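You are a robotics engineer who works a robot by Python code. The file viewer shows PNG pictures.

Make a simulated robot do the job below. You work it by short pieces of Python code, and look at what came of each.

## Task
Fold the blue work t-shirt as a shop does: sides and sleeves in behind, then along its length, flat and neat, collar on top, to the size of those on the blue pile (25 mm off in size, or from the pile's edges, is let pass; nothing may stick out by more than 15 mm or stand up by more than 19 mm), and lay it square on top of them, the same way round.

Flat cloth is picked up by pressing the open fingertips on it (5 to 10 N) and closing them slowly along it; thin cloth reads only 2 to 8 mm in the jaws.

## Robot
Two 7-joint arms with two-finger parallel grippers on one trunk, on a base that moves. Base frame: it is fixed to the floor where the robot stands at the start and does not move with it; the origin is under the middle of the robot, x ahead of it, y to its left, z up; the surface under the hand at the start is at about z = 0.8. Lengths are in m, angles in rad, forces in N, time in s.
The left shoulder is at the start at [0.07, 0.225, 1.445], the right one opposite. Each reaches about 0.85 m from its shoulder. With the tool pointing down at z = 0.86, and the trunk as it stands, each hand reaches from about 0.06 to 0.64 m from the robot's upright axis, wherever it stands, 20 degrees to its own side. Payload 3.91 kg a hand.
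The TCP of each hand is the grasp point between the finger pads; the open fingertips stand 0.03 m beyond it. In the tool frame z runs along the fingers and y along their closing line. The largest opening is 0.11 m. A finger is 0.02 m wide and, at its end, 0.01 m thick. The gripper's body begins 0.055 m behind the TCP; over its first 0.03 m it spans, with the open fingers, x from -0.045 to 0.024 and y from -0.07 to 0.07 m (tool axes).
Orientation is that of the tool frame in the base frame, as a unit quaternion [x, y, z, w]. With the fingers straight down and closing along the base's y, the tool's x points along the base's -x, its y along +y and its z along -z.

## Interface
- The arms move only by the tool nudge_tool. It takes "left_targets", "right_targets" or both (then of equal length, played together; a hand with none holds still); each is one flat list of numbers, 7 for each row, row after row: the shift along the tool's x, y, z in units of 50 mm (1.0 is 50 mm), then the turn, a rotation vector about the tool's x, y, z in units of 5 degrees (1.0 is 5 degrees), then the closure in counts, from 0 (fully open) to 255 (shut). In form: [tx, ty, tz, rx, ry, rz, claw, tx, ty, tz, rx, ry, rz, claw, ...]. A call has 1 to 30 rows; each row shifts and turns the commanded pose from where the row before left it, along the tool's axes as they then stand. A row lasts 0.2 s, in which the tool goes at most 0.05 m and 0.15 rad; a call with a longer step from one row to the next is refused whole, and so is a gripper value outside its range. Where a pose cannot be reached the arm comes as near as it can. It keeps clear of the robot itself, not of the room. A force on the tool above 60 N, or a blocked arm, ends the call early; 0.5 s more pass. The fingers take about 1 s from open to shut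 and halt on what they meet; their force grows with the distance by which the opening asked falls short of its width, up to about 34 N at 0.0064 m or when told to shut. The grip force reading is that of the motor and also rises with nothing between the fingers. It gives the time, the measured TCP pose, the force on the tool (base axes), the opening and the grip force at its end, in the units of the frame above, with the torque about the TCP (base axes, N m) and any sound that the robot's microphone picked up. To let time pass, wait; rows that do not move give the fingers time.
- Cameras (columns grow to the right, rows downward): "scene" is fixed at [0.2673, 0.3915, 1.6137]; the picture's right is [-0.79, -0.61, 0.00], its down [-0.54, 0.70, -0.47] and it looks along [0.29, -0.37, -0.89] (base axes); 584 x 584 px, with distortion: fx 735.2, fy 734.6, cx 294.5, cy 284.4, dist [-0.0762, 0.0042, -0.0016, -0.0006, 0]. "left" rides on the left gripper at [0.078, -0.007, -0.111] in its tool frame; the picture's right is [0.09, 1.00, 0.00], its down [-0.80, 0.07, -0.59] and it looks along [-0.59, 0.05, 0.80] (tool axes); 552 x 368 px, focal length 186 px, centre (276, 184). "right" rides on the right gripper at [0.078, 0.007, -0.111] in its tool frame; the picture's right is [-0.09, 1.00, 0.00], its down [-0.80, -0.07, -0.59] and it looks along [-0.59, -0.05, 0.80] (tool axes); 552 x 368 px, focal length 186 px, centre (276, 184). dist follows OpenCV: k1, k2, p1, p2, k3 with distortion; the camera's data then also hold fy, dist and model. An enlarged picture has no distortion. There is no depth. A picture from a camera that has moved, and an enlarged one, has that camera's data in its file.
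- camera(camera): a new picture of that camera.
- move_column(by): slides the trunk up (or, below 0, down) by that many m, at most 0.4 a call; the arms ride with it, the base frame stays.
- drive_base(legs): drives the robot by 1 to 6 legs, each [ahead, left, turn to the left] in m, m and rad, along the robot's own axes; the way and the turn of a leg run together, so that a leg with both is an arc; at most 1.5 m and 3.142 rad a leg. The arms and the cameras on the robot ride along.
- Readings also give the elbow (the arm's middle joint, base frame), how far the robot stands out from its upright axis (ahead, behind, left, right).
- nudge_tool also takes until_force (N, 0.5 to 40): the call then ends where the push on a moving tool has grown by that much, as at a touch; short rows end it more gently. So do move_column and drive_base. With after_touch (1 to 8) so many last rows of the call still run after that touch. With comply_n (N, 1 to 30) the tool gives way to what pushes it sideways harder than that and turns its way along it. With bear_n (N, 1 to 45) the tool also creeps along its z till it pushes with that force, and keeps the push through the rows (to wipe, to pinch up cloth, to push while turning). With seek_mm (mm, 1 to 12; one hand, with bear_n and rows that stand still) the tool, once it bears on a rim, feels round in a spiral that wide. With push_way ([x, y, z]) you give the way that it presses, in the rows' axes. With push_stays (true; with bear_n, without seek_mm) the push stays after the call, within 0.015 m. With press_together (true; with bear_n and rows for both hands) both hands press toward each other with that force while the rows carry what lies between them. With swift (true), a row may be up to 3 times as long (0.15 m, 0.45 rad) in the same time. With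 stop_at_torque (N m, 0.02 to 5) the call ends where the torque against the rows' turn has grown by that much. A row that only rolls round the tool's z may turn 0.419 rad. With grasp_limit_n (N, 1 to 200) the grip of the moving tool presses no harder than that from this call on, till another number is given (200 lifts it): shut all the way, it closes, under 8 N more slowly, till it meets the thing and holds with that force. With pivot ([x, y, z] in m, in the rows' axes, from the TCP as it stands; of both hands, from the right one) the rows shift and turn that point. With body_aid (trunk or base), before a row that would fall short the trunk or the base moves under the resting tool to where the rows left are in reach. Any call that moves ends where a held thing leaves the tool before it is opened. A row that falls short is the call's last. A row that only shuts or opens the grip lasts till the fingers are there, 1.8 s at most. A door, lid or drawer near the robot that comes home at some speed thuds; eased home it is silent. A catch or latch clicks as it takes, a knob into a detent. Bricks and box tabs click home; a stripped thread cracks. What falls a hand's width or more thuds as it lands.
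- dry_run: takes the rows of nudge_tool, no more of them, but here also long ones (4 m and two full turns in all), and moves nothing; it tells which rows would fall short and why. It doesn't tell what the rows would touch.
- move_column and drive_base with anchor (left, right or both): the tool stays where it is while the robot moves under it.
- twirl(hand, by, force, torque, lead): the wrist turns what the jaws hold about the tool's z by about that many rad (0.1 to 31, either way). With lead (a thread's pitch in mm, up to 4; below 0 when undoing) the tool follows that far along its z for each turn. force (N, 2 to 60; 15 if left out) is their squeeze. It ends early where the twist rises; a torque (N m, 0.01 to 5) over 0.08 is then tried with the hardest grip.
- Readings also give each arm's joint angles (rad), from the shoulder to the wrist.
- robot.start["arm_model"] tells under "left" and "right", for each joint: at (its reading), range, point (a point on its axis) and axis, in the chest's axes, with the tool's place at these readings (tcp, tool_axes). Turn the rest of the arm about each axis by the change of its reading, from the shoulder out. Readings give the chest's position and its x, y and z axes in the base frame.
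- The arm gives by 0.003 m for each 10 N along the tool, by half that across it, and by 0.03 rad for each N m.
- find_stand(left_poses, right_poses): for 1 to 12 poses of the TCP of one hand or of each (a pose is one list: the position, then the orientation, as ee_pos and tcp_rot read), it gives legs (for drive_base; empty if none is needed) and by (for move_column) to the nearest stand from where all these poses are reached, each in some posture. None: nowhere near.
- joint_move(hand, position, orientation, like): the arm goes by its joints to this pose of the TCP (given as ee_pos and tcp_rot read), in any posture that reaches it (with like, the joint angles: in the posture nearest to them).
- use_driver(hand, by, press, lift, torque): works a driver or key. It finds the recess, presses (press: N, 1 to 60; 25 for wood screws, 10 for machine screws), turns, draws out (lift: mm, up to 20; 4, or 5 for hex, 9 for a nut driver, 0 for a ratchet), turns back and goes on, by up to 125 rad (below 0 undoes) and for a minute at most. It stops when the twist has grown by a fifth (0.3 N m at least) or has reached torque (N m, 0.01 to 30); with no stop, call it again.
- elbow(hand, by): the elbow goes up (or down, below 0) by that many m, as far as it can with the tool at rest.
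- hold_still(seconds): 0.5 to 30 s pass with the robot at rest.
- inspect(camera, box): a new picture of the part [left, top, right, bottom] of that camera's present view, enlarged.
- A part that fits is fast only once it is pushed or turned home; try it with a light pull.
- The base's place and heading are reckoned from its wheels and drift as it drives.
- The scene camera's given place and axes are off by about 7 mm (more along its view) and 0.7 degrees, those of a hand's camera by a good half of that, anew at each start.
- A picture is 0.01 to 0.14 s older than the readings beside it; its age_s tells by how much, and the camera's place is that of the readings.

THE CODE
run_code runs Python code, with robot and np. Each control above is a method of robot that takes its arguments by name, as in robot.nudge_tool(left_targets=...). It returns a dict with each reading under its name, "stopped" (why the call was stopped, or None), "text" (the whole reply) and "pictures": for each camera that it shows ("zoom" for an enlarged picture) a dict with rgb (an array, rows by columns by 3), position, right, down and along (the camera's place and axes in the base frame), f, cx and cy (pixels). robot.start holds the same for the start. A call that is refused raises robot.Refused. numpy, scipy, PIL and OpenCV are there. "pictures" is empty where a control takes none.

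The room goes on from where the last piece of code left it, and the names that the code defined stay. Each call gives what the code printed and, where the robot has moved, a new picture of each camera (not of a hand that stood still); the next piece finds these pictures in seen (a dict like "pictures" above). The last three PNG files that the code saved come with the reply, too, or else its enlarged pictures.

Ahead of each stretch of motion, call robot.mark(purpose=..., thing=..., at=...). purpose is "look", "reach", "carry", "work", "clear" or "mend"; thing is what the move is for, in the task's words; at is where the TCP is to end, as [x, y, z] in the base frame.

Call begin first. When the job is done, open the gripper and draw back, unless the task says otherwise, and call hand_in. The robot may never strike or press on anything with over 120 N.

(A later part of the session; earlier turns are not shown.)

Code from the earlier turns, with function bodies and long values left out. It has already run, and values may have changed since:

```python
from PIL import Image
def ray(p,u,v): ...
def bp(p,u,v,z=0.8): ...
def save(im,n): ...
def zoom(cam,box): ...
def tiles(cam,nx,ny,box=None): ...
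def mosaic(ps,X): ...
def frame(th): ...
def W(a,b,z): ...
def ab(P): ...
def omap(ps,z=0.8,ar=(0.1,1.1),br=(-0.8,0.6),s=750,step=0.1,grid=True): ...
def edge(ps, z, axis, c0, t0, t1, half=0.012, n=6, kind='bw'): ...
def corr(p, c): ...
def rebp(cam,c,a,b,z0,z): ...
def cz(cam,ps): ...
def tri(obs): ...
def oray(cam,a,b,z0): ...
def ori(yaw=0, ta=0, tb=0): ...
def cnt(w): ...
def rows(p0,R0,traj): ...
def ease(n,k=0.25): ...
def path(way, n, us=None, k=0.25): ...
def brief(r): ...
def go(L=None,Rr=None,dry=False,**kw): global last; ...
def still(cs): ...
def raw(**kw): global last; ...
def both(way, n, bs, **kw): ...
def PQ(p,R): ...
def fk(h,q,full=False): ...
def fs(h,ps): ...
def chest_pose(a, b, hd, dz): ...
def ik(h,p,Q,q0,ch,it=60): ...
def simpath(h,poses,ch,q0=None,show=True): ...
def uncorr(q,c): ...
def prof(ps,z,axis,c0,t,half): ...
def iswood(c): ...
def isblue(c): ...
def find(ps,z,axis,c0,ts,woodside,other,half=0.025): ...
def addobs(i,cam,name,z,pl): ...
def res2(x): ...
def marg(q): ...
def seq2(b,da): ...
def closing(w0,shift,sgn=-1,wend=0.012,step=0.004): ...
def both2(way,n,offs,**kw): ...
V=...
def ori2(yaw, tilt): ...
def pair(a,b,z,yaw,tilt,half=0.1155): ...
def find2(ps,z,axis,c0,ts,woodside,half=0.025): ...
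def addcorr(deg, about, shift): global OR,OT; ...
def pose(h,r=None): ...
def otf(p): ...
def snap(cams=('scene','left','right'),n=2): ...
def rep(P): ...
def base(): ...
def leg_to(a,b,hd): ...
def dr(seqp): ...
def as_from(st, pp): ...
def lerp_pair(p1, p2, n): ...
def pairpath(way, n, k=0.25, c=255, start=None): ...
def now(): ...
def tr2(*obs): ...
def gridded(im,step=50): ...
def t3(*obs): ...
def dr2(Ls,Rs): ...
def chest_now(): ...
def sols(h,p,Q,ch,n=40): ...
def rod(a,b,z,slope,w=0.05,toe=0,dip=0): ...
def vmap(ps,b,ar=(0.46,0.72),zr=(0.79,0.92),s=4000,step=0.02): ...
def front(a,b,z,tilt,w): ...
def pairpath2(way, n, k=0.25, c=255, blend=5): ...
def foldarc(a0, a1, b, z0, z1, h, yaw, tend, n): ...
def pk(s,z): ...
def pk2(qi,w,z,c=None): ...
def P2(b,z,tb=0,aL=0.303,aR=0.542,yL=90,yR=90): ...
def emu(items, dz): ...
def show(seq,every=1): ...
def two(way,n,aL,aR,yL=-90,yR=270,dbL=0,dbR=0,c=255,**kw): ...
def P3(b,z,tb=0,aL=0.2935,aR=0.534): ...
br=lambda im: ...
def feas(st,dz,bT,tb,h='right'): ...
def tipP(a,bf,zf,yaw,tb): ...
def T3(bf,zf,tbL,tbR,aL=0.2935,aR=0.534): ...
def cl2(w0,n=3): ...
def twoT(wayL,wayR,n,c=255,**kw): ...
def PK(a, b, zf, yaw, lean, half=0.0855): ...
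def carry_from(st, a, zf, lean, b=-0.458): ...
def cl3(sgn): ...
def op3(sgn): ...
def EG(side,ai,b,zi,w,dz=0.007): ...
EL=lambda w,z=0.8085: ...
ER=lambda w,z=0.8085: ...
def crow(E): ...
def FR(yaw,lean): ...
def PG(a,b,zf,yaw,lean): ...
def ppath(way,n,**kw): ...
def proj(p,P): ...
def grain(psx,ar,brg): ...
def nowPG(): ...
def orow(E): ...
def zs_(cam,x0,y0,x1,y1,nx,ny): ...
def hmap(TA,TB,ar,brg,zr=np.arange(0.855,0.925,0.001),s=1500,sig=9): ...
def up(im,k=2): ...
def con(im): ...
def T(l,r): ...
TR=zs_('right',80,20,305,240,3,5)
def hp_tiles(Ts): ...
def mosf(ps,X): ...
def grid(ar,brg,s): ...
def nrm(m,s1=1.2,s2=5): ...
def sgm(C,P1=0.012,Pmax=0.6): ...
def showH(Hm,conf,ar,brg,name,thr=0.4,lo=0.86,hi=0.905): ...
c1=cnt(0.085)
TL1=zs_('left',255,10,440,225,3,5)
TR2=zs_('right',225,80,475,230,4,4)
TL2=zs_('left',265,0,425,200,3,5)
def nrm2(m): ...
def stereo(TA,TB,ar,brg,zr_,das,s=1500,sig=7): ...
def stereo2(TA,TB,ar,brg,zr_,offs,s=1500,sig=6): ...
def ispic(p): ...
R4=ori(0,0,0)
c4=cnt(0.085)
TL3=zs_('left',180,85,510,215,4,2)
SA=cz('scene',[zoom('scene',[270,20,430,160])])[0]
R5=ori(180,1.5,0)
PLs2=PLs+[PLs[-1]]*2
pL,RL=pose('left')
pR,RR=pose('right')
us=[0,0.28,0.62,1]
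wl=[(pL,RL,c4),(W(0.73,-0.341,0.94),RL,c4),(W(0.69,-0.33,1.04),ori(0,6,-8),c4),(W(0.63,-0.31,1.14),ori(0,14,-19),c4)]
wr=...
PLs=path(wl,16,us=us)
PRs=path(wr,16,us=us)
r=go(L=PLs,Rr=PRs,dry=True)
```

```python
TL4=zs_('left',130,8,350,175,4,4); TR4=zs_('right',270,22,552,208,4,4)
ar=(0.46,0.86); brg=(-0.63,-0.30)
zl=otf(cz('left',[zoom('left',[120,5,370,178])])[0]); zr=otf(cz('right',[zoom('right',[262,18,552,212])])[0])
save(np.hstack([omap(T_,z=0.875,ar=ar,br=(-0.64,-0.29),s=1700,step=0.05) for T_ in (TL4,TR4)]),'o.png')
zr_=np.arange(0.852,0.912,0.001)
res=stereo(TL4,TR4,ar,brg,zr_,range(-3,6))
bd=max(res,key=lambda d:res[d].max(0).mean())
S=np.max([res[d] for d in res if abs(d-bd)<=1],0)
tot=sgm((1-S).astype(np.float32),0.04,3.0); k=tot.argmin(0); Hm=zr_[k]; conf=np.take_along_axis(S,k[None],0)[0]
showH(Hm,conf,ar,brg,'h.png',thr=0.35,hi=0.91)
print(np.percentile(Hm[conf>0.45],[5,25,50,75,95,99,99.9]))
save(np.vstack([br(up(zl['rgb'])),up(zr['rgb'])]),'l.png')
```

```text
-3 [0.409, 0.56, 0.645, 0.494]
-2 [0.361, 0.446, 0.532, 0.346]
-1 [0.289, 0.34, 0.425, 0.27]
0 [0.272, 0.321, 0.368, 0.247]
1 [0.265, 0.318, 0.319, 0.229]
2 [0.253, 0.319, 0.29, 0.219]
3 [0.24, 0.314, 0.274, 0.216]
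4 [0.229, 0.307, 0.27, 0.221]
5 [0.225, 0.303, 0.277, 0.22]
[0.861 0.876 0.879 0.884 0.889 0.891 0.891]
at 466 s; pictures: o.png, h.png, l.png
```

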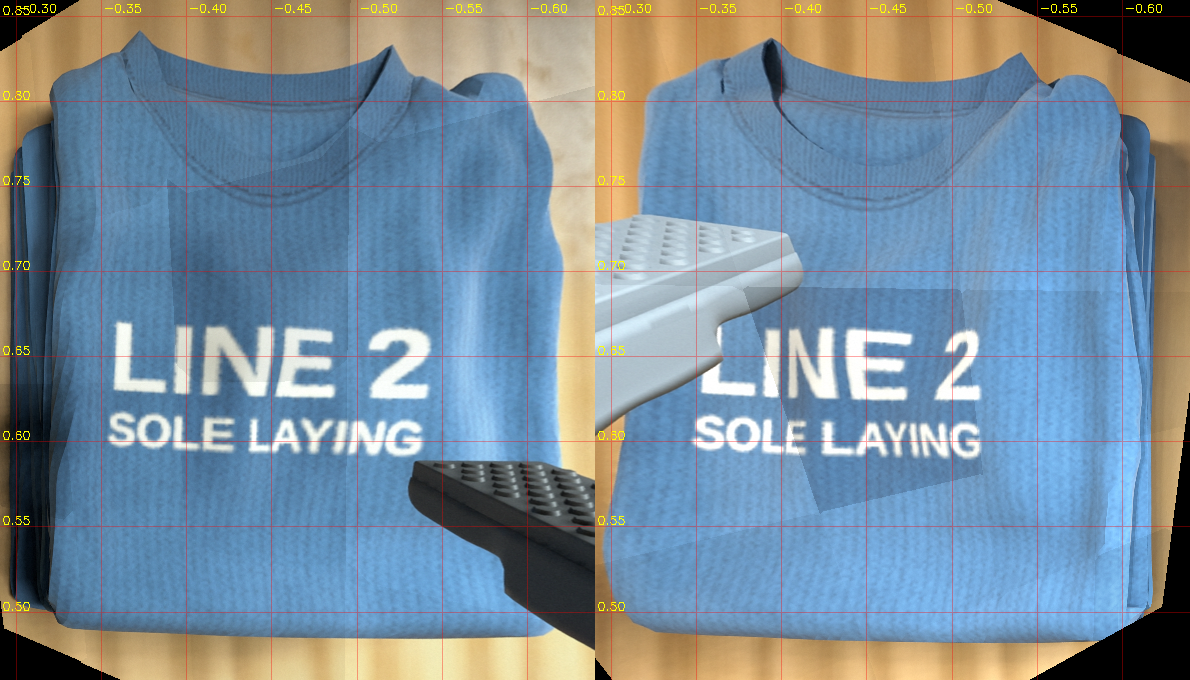

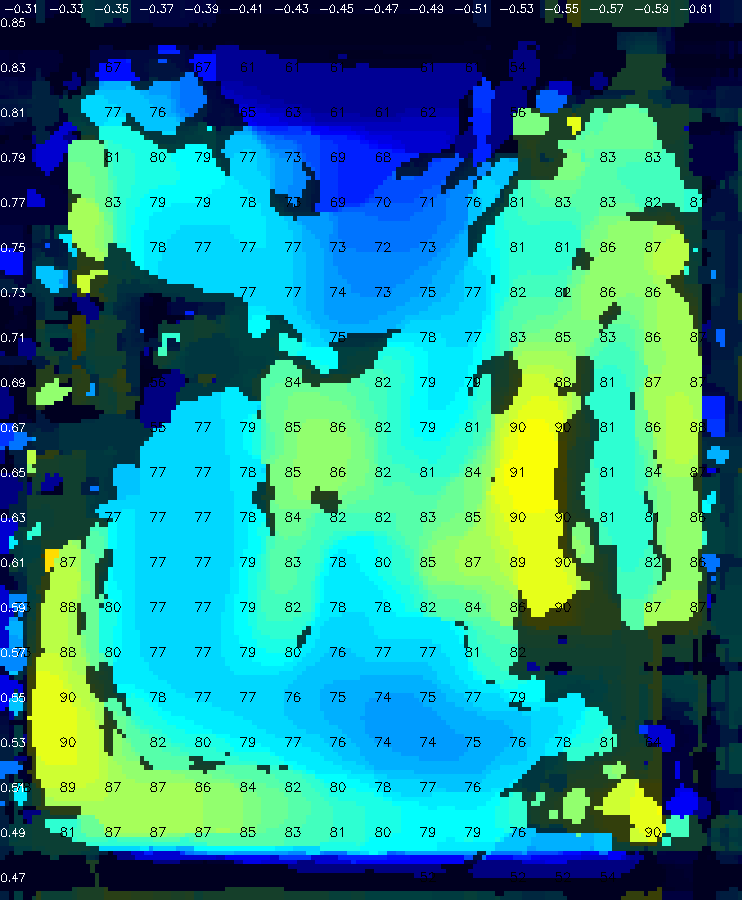

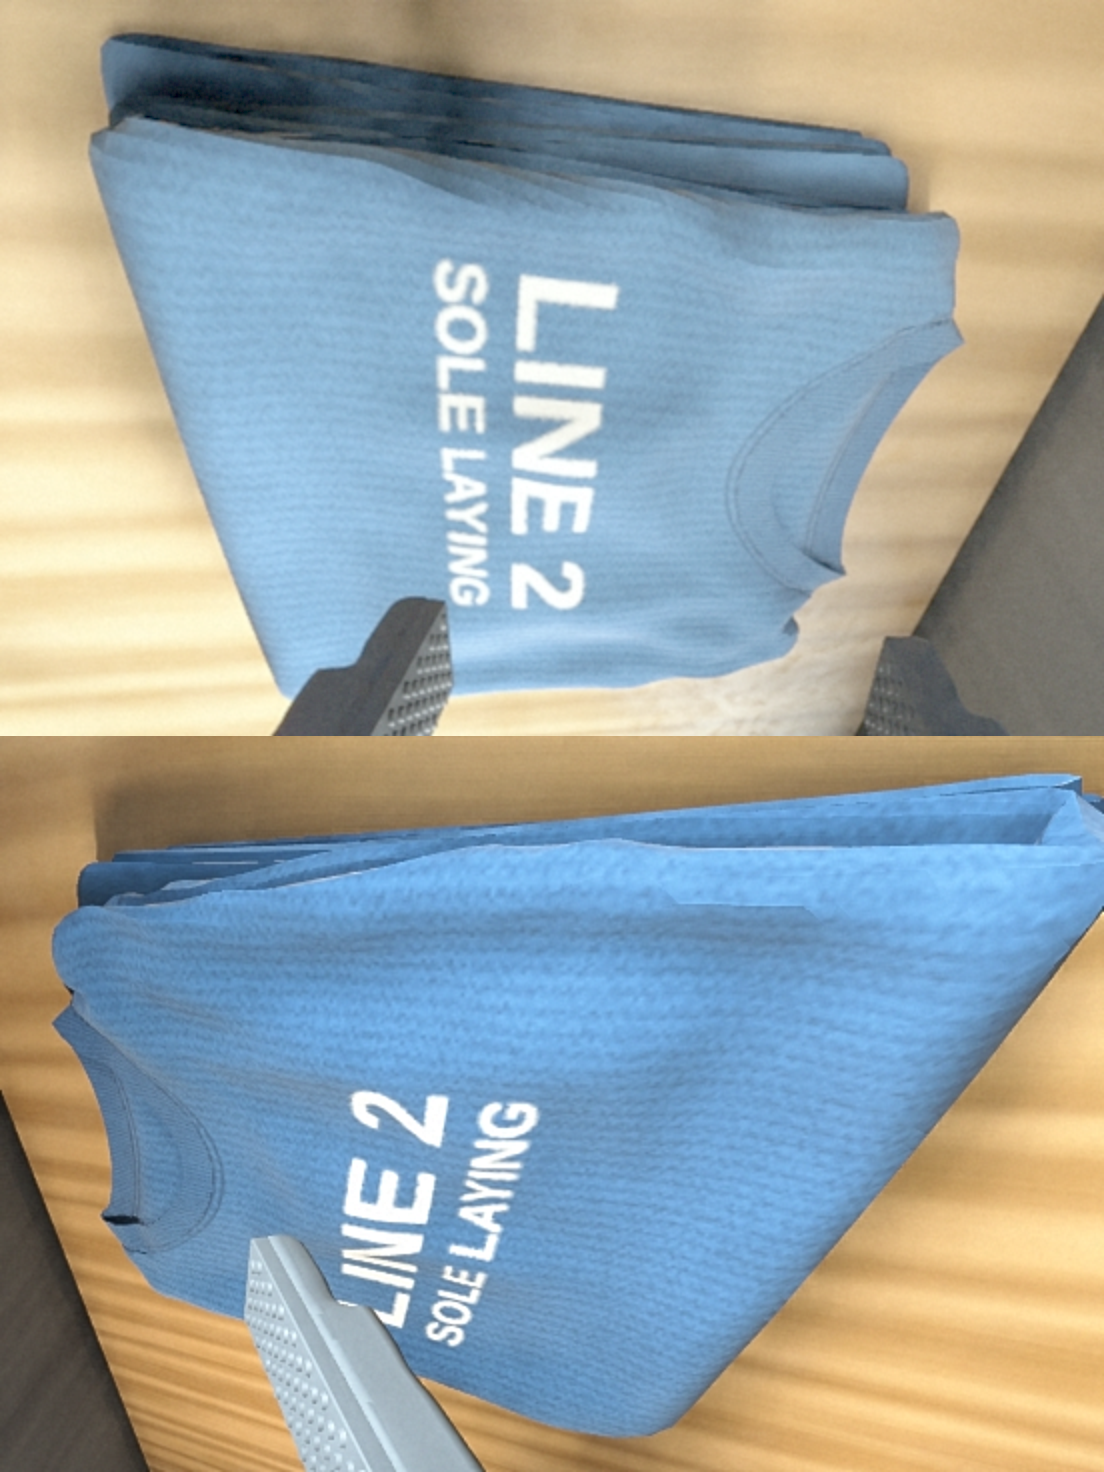

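```python
def edge_views(Ts,ar,brg,z,s=4000): return np.hstack([con(br(omap(T_,z=z,ar=ar,br=brg,s=s,step=0.01))) for T_ in Ts])
zfr=otf(cz('right',[zoom('right',[272,40,332,80])])[0]); zfl=otf(cz('left',[zoom('left',[285,25,345,65])])[0]); zfs=cz('scene',[zoom('scene',[170,5,270,105])])[0]
save(edge_views([TR,TR2,[zfr]],(0.72,0.85),(-0.63,-0.53),0.855),'r.png')
save(edge_views([TL1,TL2,[zfl],[zfs]],(0.72,0.85),(-0.36,-0.285),0.855),'l.png')
print([np.round(ab(T_[0]['position']),3) for T_ in (TR,TR2,[zfr],TL1,TL2,[zfl],[zfs])])
```

```text
[array([ 0.751, -0.625,  1.149]), array([ 0.562, -0.705,  1.137]), array([ 0.572, -0.732,  1.168]), array([ 0.735, -0.264,  1.185]), array([ 0.589, -0.182,  1.198]), array([ 0.599, -0.2  ,  1.218]), array([0.357, 0.32 , 1.619])]
at 466 s; pictures: r.png, l.png
```

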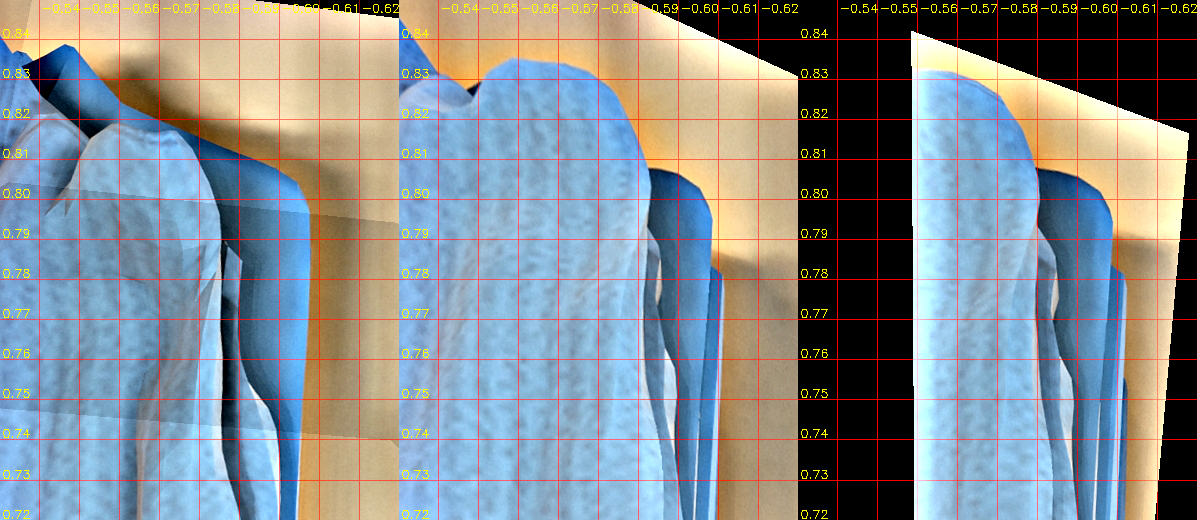

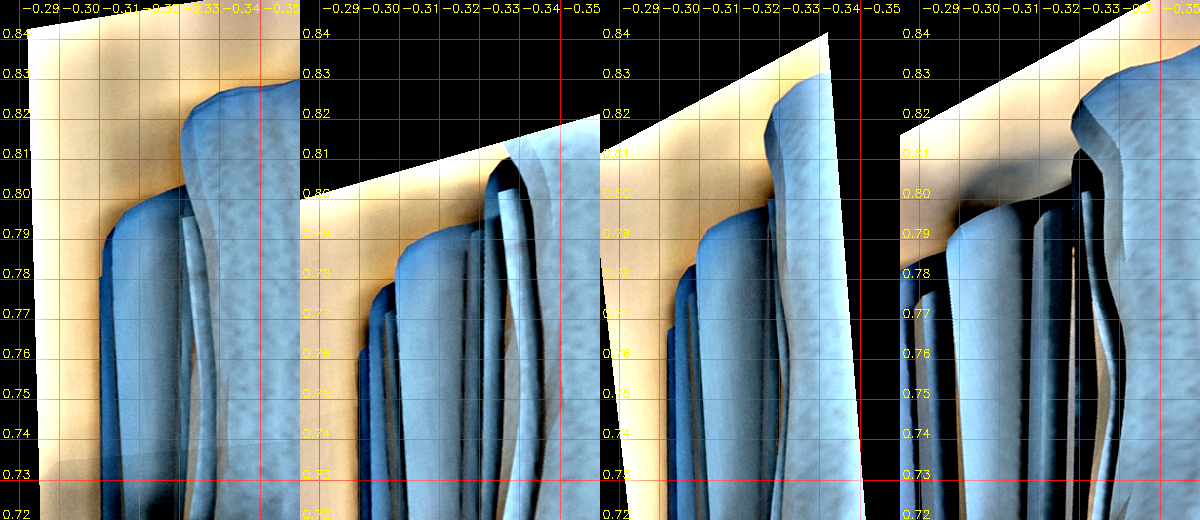

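```python
znr=zs_('right',400,22,552,90,3,1); znl=zs_('left',130,8,250,70,3,1); zns=cz('scene',[zoom('scene',[320,70,420,170])])[0]
save(edge_views([TR2,znr],(0.47,0.67),(-0.64,-0.56),0.868),'r.png')
save(edge_views([TL3,znl,[zns],[SA]],(0.47,0.67),(-0.35,-0.275),0.868),'l.png')
print([np.round(ab(T_[0]['position']),3) for T_ in (TR2,znr,TL3,znl)])
```

```text
[array([ 0.562, -0.705,  1.137]), array([ 0.572, -0.732,  1.168]), array([ 0.571, -0.267,  1.055]), array([ 0.599, -0.2  ,  1.218])]
at 466 s; pictures: r.png, l.png
```

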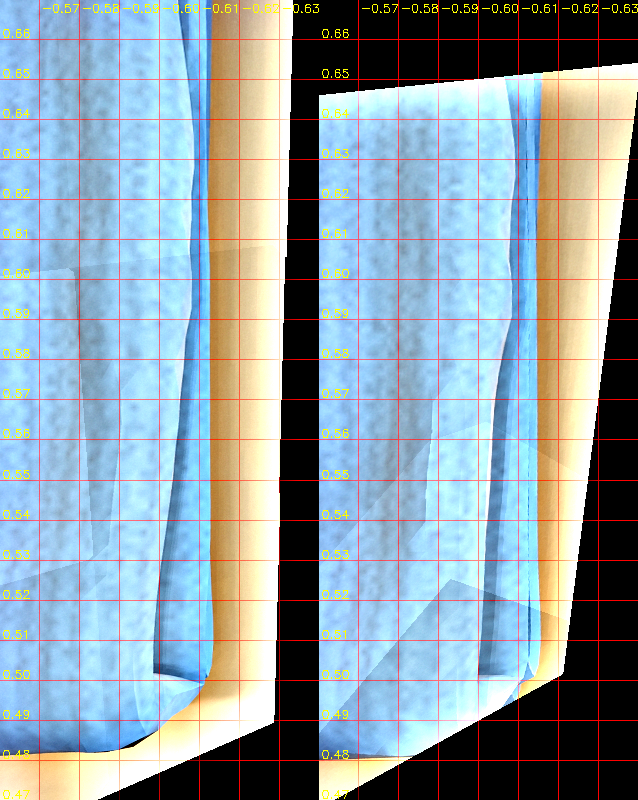

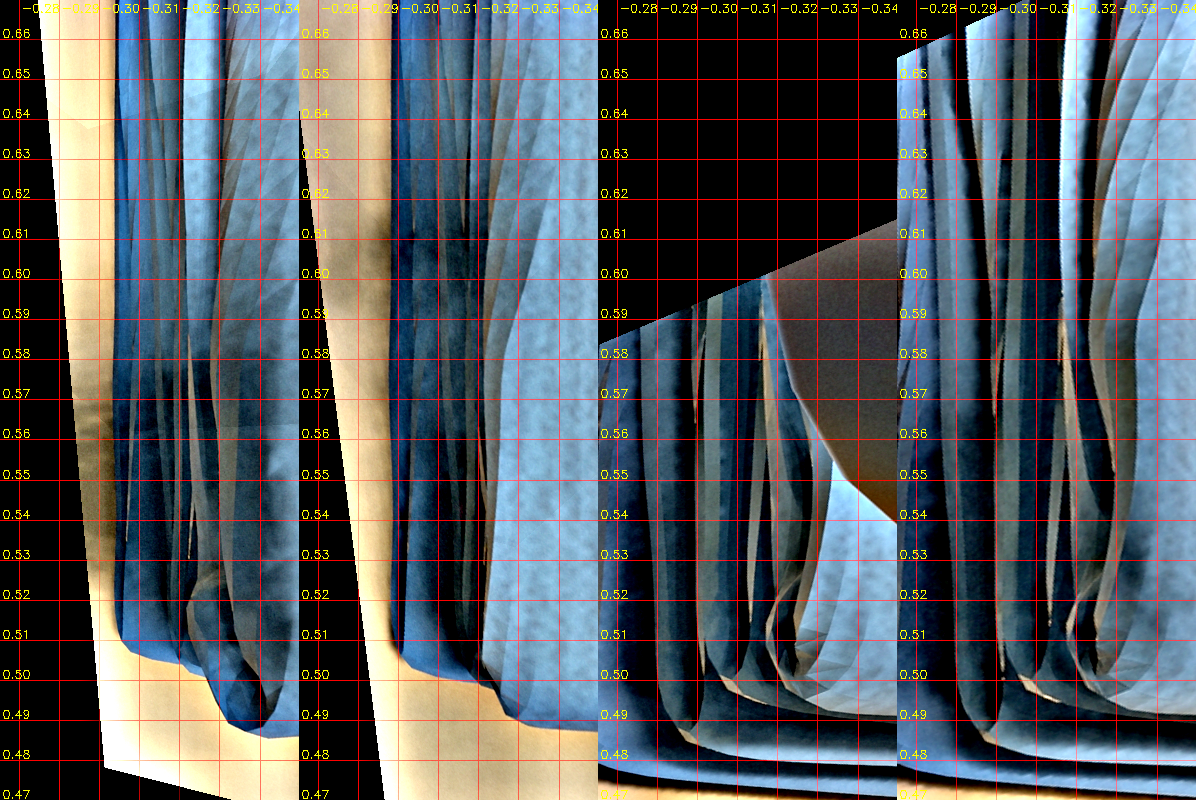

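```python
pL,RL=pose('left'); pR,RR=pose('right'); c5=cnt(0.10)
us=[0,0.4,0.78,1]
wl=[(pL,RL,c4),(W(0.595,-0.302,1.03),ori(0,6,-8),c4),(W(0.572,-0.298,0.94),R4,c4),(W(0.572,-0.298,0.898),R4,c4)]
wr=[(pR,RR,c1),(W(0.605,-0.631,1.025),ori(180,22,8),c5),(W(0.580,-0.631,0.935),ori(180,4,0),c5),(W(0.578,-0.630,0.889),ori(180,0,0),c5)]
PLs=path(wl,18,us=us); PRs=path(wr,18,us=us)
r=go(L=PLs,Rr=PRs,dry=True)
if 'every row' in r['text']:
    robot.mark(purpose='reach',thing='side edges of the folded t-shirt',at=rep(wr[-1][0]))
    go(L=PLs,Rr=PRs)
    zl=otf(cz('left',[zoom('left',[130,80,430,220])])[0]); save(gridded(br(up(zl['rgb']))),'l.png')
    zr=otf(cz('right',[zoom('right',[130,80,430,220])])[0]); save(gridded(up(zr['rgb'])),'r.png')
    SB2=cz('scene',[zoom('scene',[270,20,430,160])])[0]; save(SB2['rgb'],'s.png')
```

```text
every row is in reach
t=470.6 stopped=None
 left: ab=[ 0.5715 -0.2981  0.8983] z^=[-0. -0. -1.] x^=[-0.  1. -0.] F=[ 2.6 -1.8  2.4] w=0.0851 g=0.0 q=[1.674, 0.459, -2.08, 1.714, -1.098, 0.026, 1.398] elb=[ 0.51 -0.07  1.29]
 right: ab=[ 0.5784 -0.6307  0.8886] z^=[-0. -0. -1.] x^=[-0. -1.  0.] F=[ 0.4 -0.7 -0.4] w=0.0996 g=0.1 q=[0.276, 0.096, -0.19, 1.613, 0.457, -1.894, -2.004] elb=[ 0.22 -0.61  0.99]
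at 471 s; pictures: scene, right, left, l.png, r.png, s.png
```

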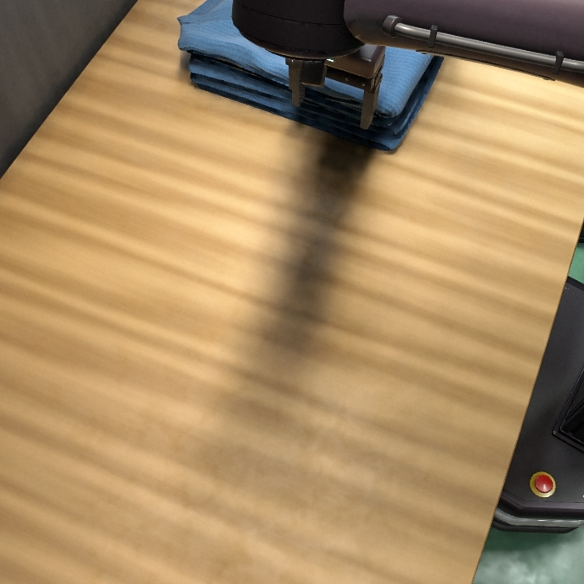

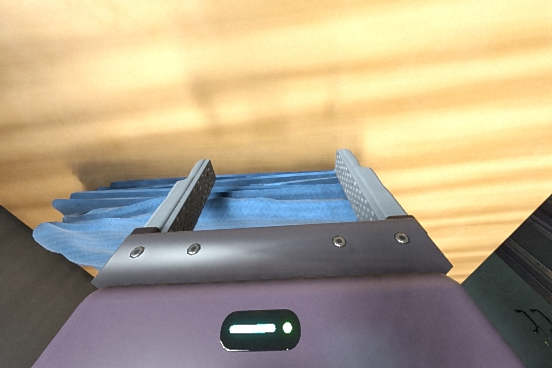

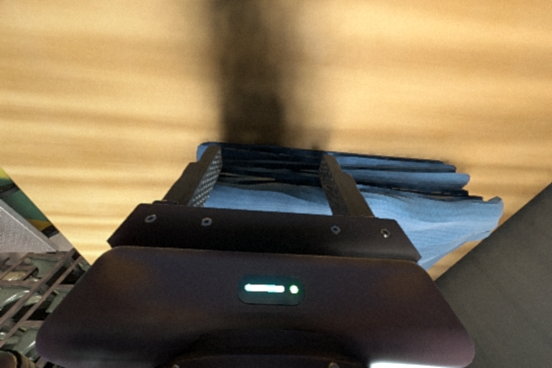

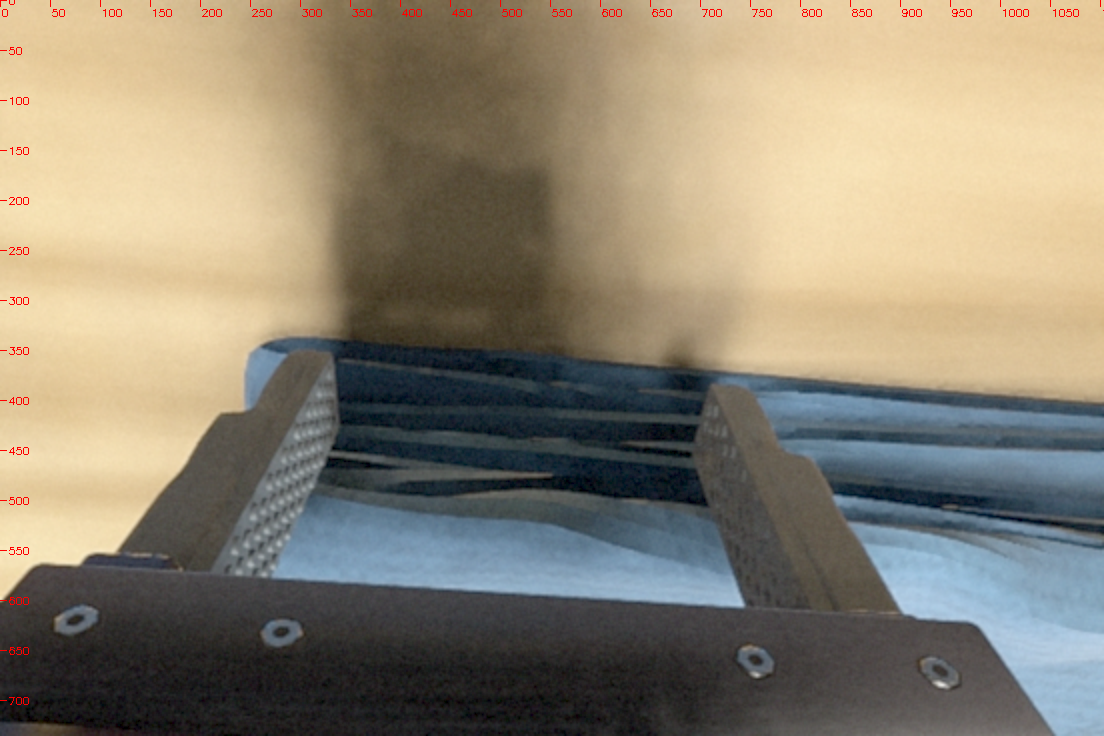

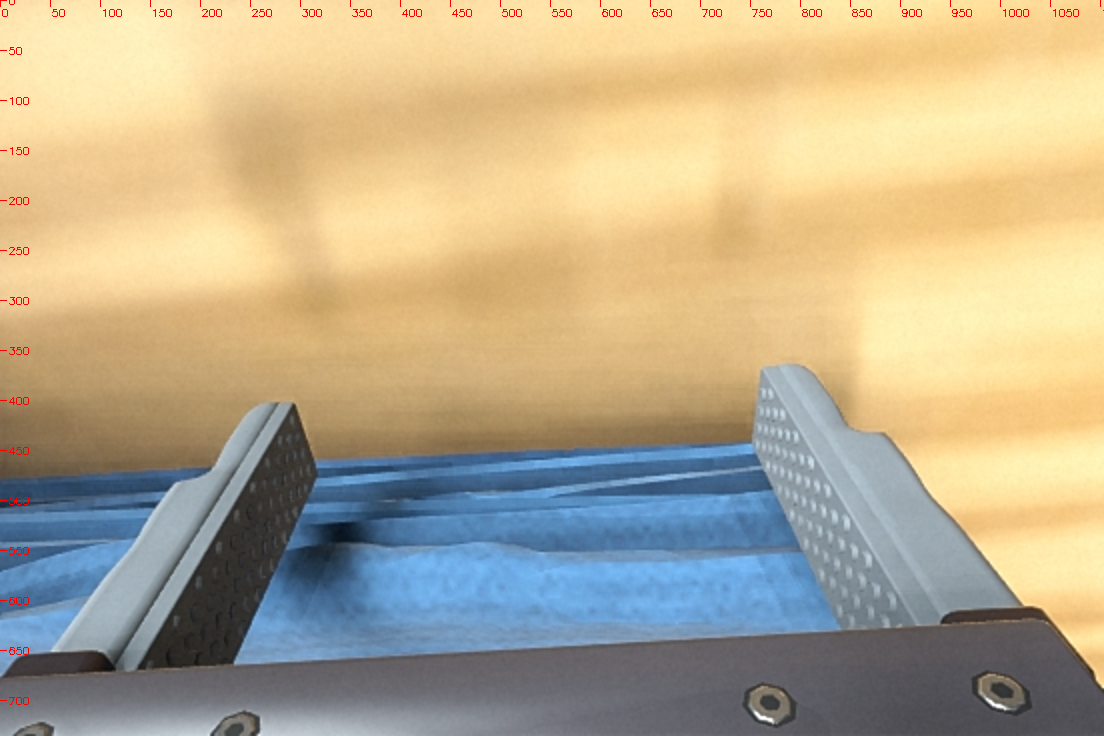

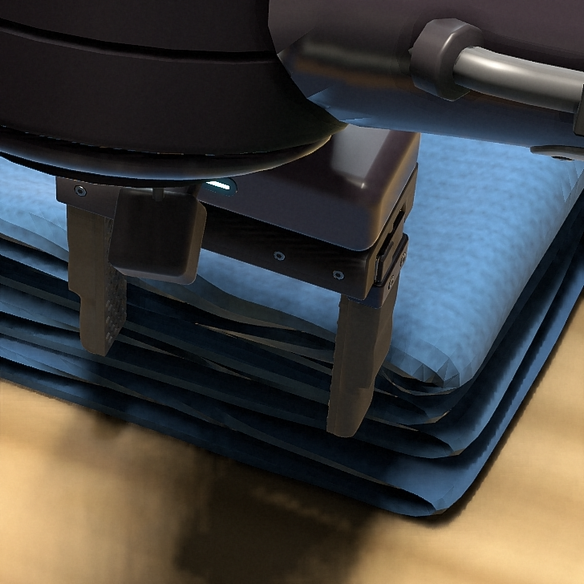

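```python
pL,RL=pose('left'); pR,RR=pose('right')
PLs=path([(pL,RL,c4),(W(0.572,-0.3125,0.898),R4,c4)],9); PRs=path([(pR,RR,c5),(W(0.578,-0.6125,0.8895),ori(180,0,0),c5)],9)
robot.mark(purpose='work',thing='square the side edges of the folded t-shirt',at=rep(W(0.578,-0.6125,0.8895)))
go(L=PLs,Rr=PRs,until_force=9)
zl=otf(cz('left',[zoom('left',[130,80,430,220])])[0]); save(gridded(br(up(zl['rgb']))),'l.png')
zr=otf(cz('right',[zoom('right',[130,80,430,220])])[0]); save(gridded(up(zr['rgb'])),'r.png')
SM2=cz('scene',[zoom('scene',[270,20,430,160])])[0]; save(np.hstack([SB2['rgb'],SM2['rgb']]),'s.png')
```

```text
t=473.4 stopped=None
 left: ab=[ 0.5727 -0.3124  0.8982] z^=[ 0.  0. -1.] x^=[-0.  1.  0.] F=[-0.7  1.9 -0.9] w=0.0851 g=0.1 q=[1.663, 0.415, -2.066, 1.684, -1.108, 0.026, 1.415] elb=[ 0.51 -0.08  1.29]
 right: ab=[ 0.5778 -0.6127  0.8901] z^=[-0. -0. -1.] x^=[ 0. -1.  0.] F=[ 0.8 -0.9 -0.2] w=0.0996 g=0.1 q=[0.272, 0.089, -0.23, 1.627, 0.456, -1.901, -1.969] elb=[ 0.22 -0.61  0.99]
at 473 s; pictures: scene, right, left, l.png, r.png, s.png
```

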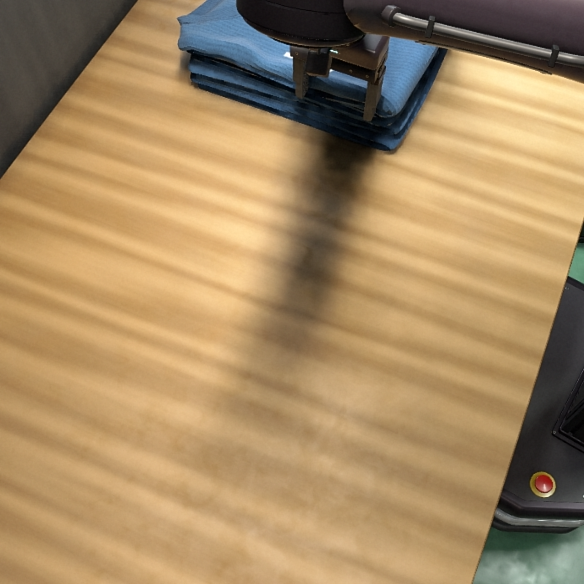

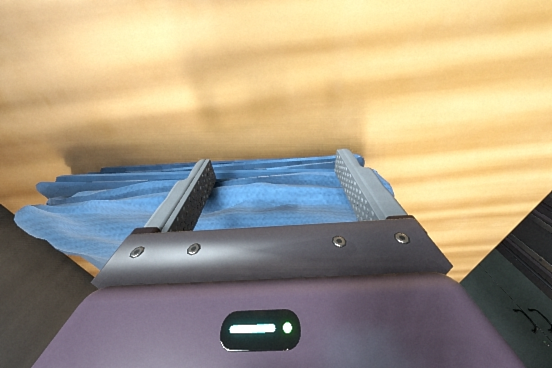

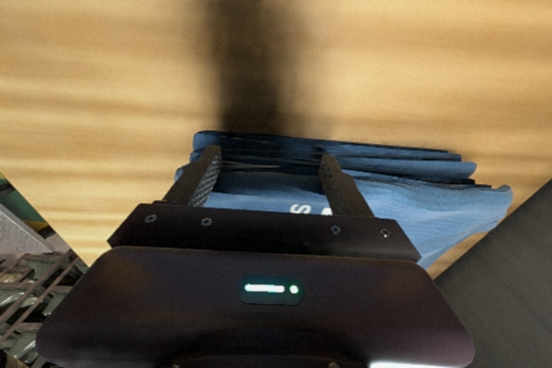

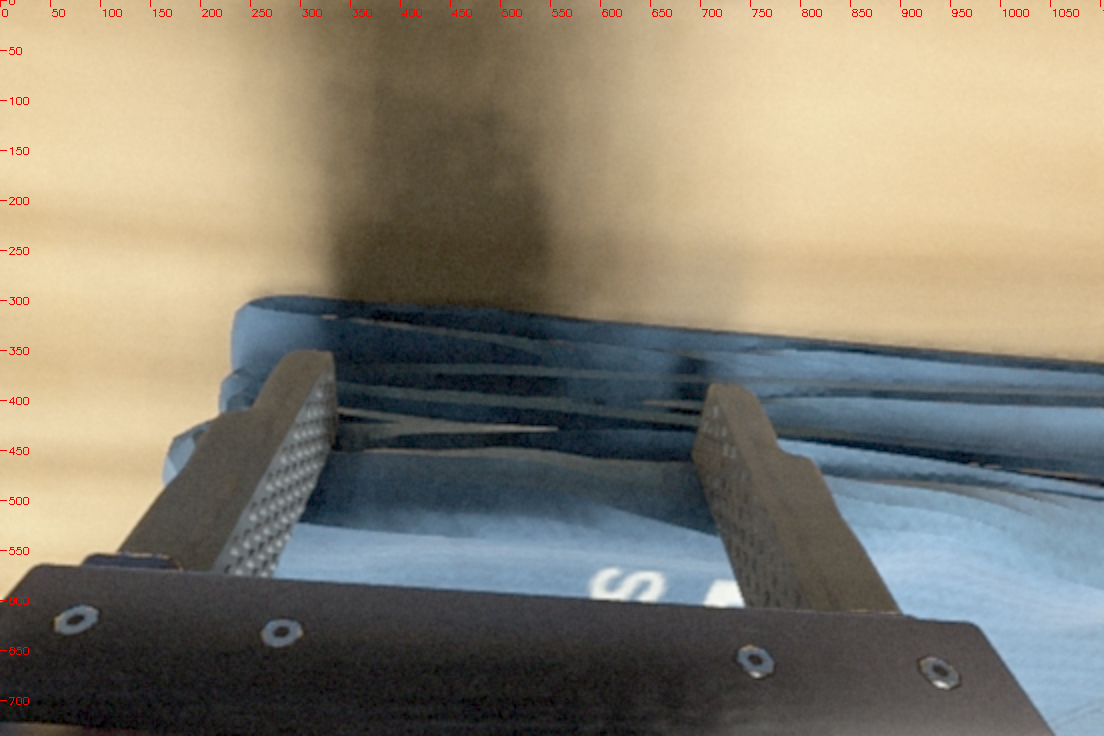

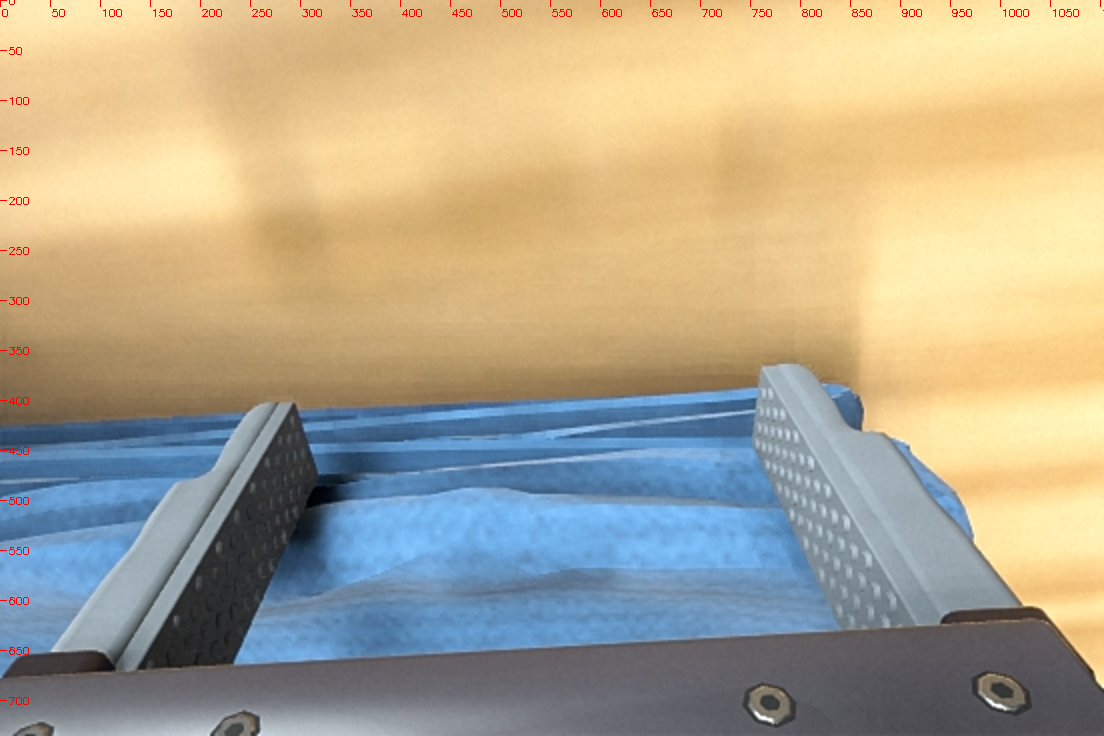

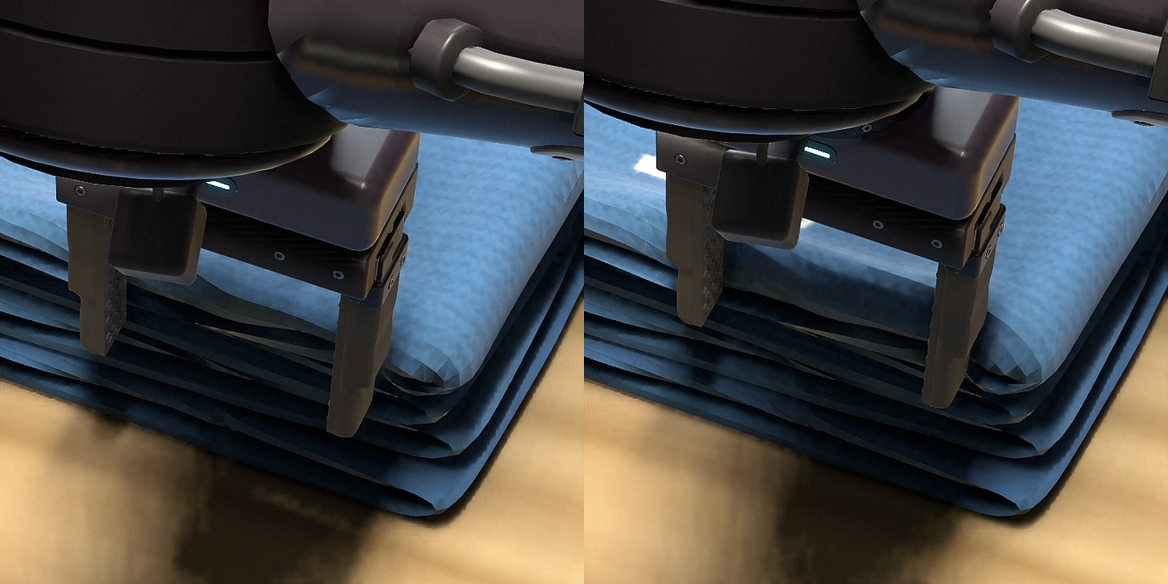

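```python
pL,RL=pose('left'); pR,RR=pose('right')
us=[0,0.2,0.42,0.7,1]
wl=[(pL,RL,c4),(W(0.572,-0.299,0.899),R4,c4),(W(0.574,-0.297,0.945),R4,c4),(W(0.59,-0.305,1.04),ori(0,6,-10),c4),(W(0.62,-0.32,1.15),ori(0,14,-23),c4)]
wr=[(pR,RR,c5),(W(0.578,-0.628,0.890),ori(180,0,0),c5),(W(0.580,-0.631,0.935),ori(180,4,0),c5),(W(0.605,-0.631,1.03),ori(180,24,10),c5),(W(0.65,-0.615,1.135),ori(180,36,24),c5)]
PLs=path(wl,20,us=us); PRs=path(wr,20,us=us)
r=go(L=PLs,Rr=PRs,dry=True)
if 'every row' in r['text']:
    robot.mark(purpose='clear',thing='folded t-shirt on the pile',at=rep(wr[-1][0]))
    go(L=PLs,Rr=PRs)
```

```text
every row is in reach
t=478.3 stopped=None
 left: ab=[ 0.6209 -0.3194  1.15  ] z^=[ 0.24 -0.38 -0.9 ] x^=[-0.    0.92 -0.39] F=[-0.5  0.9 -2.8] w=0.0851 g=0.0 q=[2.037, 0.799, -1.761, 1.944, -1.14, 0.199, 1.442] elb=[0.45 0.03 1.37]
 right: ab=[ 0.6502 -0.6142  1.1351] z^=[ 0.58  0.33 -0.74] x^=[ 0.   -0.91 -0.41] F=[1.4 0.9 0. ] w=0.0996 g=0.1 q=[0.578, -0.234, 0.155, 1.902, 0.578, -1.951, -2.164] elb=[ 0.31 -0.54  1.04]
at 478 s; pictures: scene, right, left
```

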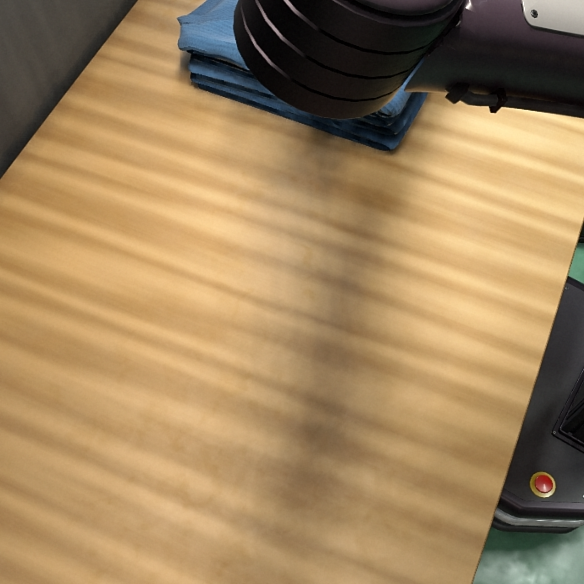

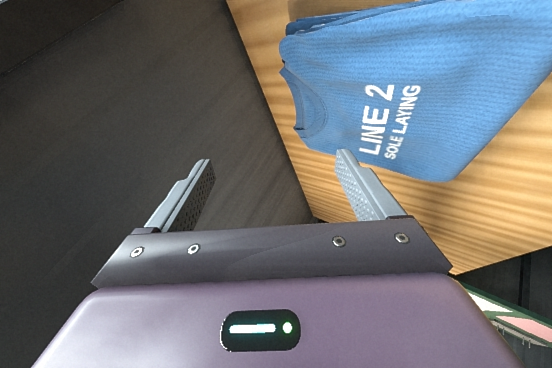

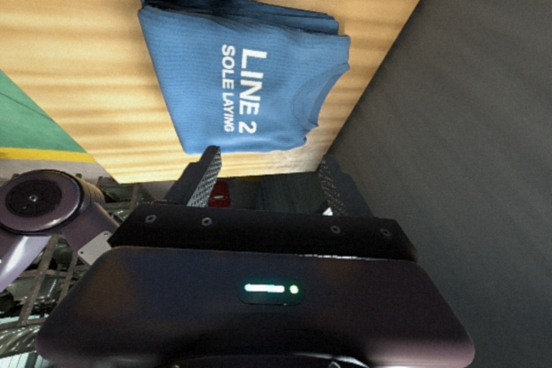

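```python
TL5=zs_('left',130,0,358,162,4,4); TR5=zs_('right',272,0,552,188,4,4)
save(np.hstack([omap(T_,z=0.875,ar=ar,br=(-0.64,-0.29),s=1700,step=0.05) for T_ in (TL5,TR5)]),'o.png')
res=stereo(TL5,TR5,ar,brg,zr_,range(-6,3))
bd=max(res,key=lambda d:res[d].max(0).mean())
S=np.max([res[d] for d in res if abs(d-bd)<=1],0)
tot=sgm((1-S).astype(np.float32),0.04,3.0); k=tot.argmin(0); Hm=zr_[k]; conf=np.take_along_axis(S,k[None],0)[0]
showH(Hm,conf,ar,brg,'h.png',thr=0.35,hi=0.91)
print(np.percentile(Hm[conf>0.45],[5,25,50,75,95,99,99.9]))
save(np.hstack([edge_views([TL4,TL5],(0.47,0.72),(-0.36,-0.29),0.875,s=3600),edge_views([TR4,TR5],(0.47,0.72),(-0.64,-0.56),0.875,s=3600)]),'l.png')
```

```text
-6 [0.26, 0.323, 0.371, 0.301]
-5 [0.279, 0.364, 0.477, 0.344]
-4 [0.36, 0.557, 0.635, 0.476]
-3 [0.414, 0.64, 0.664, 0.466]
-2 [0.362, 0.492, 0.54, 0.326]
-1 [0.287, 0.351, 0.417, 0.27]
0 [0.273, 0.33, 0.344, 0.255]
1 [0.261, 0.316, 0.292, 0.238]
2 [0.248, 0.303, 0.264, 0.23]
[0.864 0.877 0.879 0.883 0.889 0.891 0.892]
at 478 s; pictures: o.png, h.png, l.png
```

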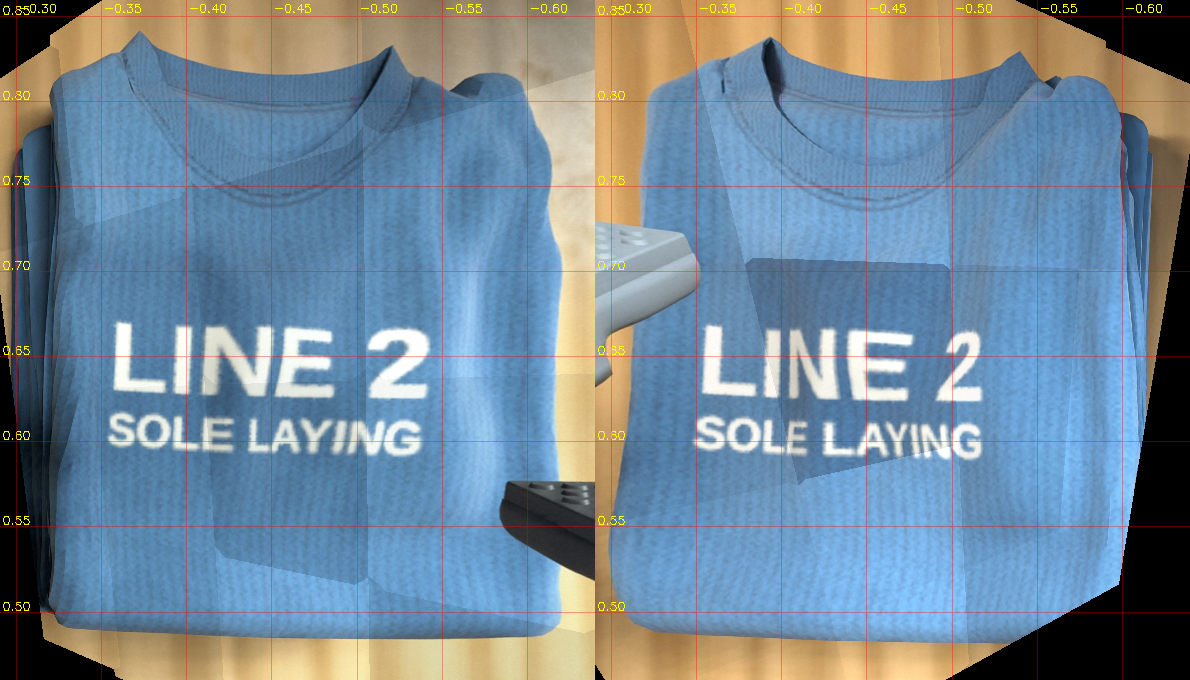

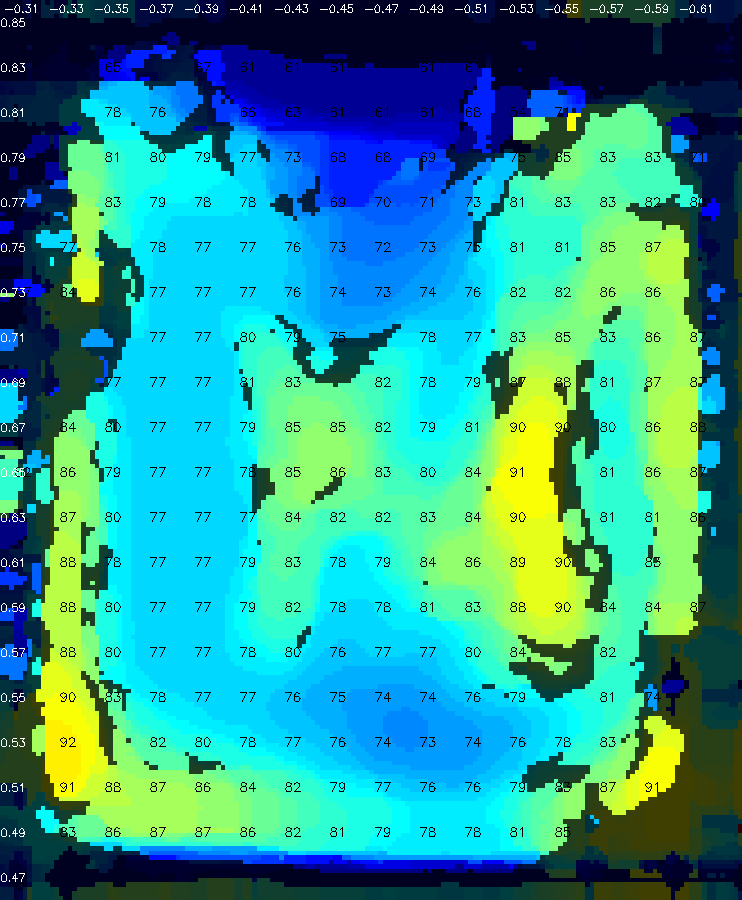

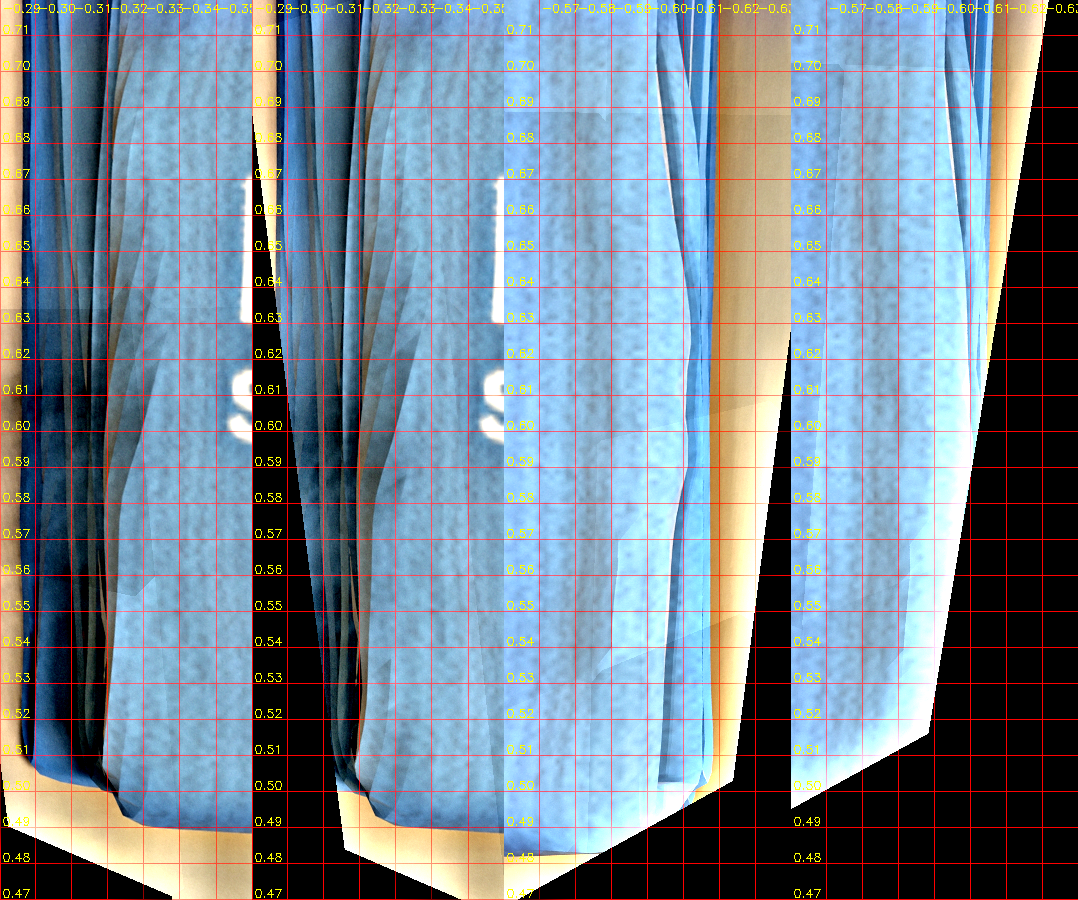

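```python
s0=robot.start['pictures']['scene']['rgb']; s1=robot.camera(camera='scene')['pictures']['scene']['rgb']
cr=lambda im:np.array(Image.fromarray(im[0:110,165:275]).resize((605,605),Image.BICUBIC))
save(np.hstack([gridded(br(cr(s0))),gridded(br(cr(s1)))]),'s.png')
print(np.round(ab(V['s0']['position'] if isinstance(V['s0'],dict) else V['s0'][0]['position']),4),np.round(ab(zfs['position']),4))
save(edge_views([V['s0'],V['r3'],V['l0'],[zfs],TL5],(0.66,0.86),(-0.40,-0.28),0.855,s=2200),'l.png')
```

```text
[0.3569 0.3205 1.6191] [0.3569 0.3204 1.6191]
at 478 s; pictures: s.png, l.png
```

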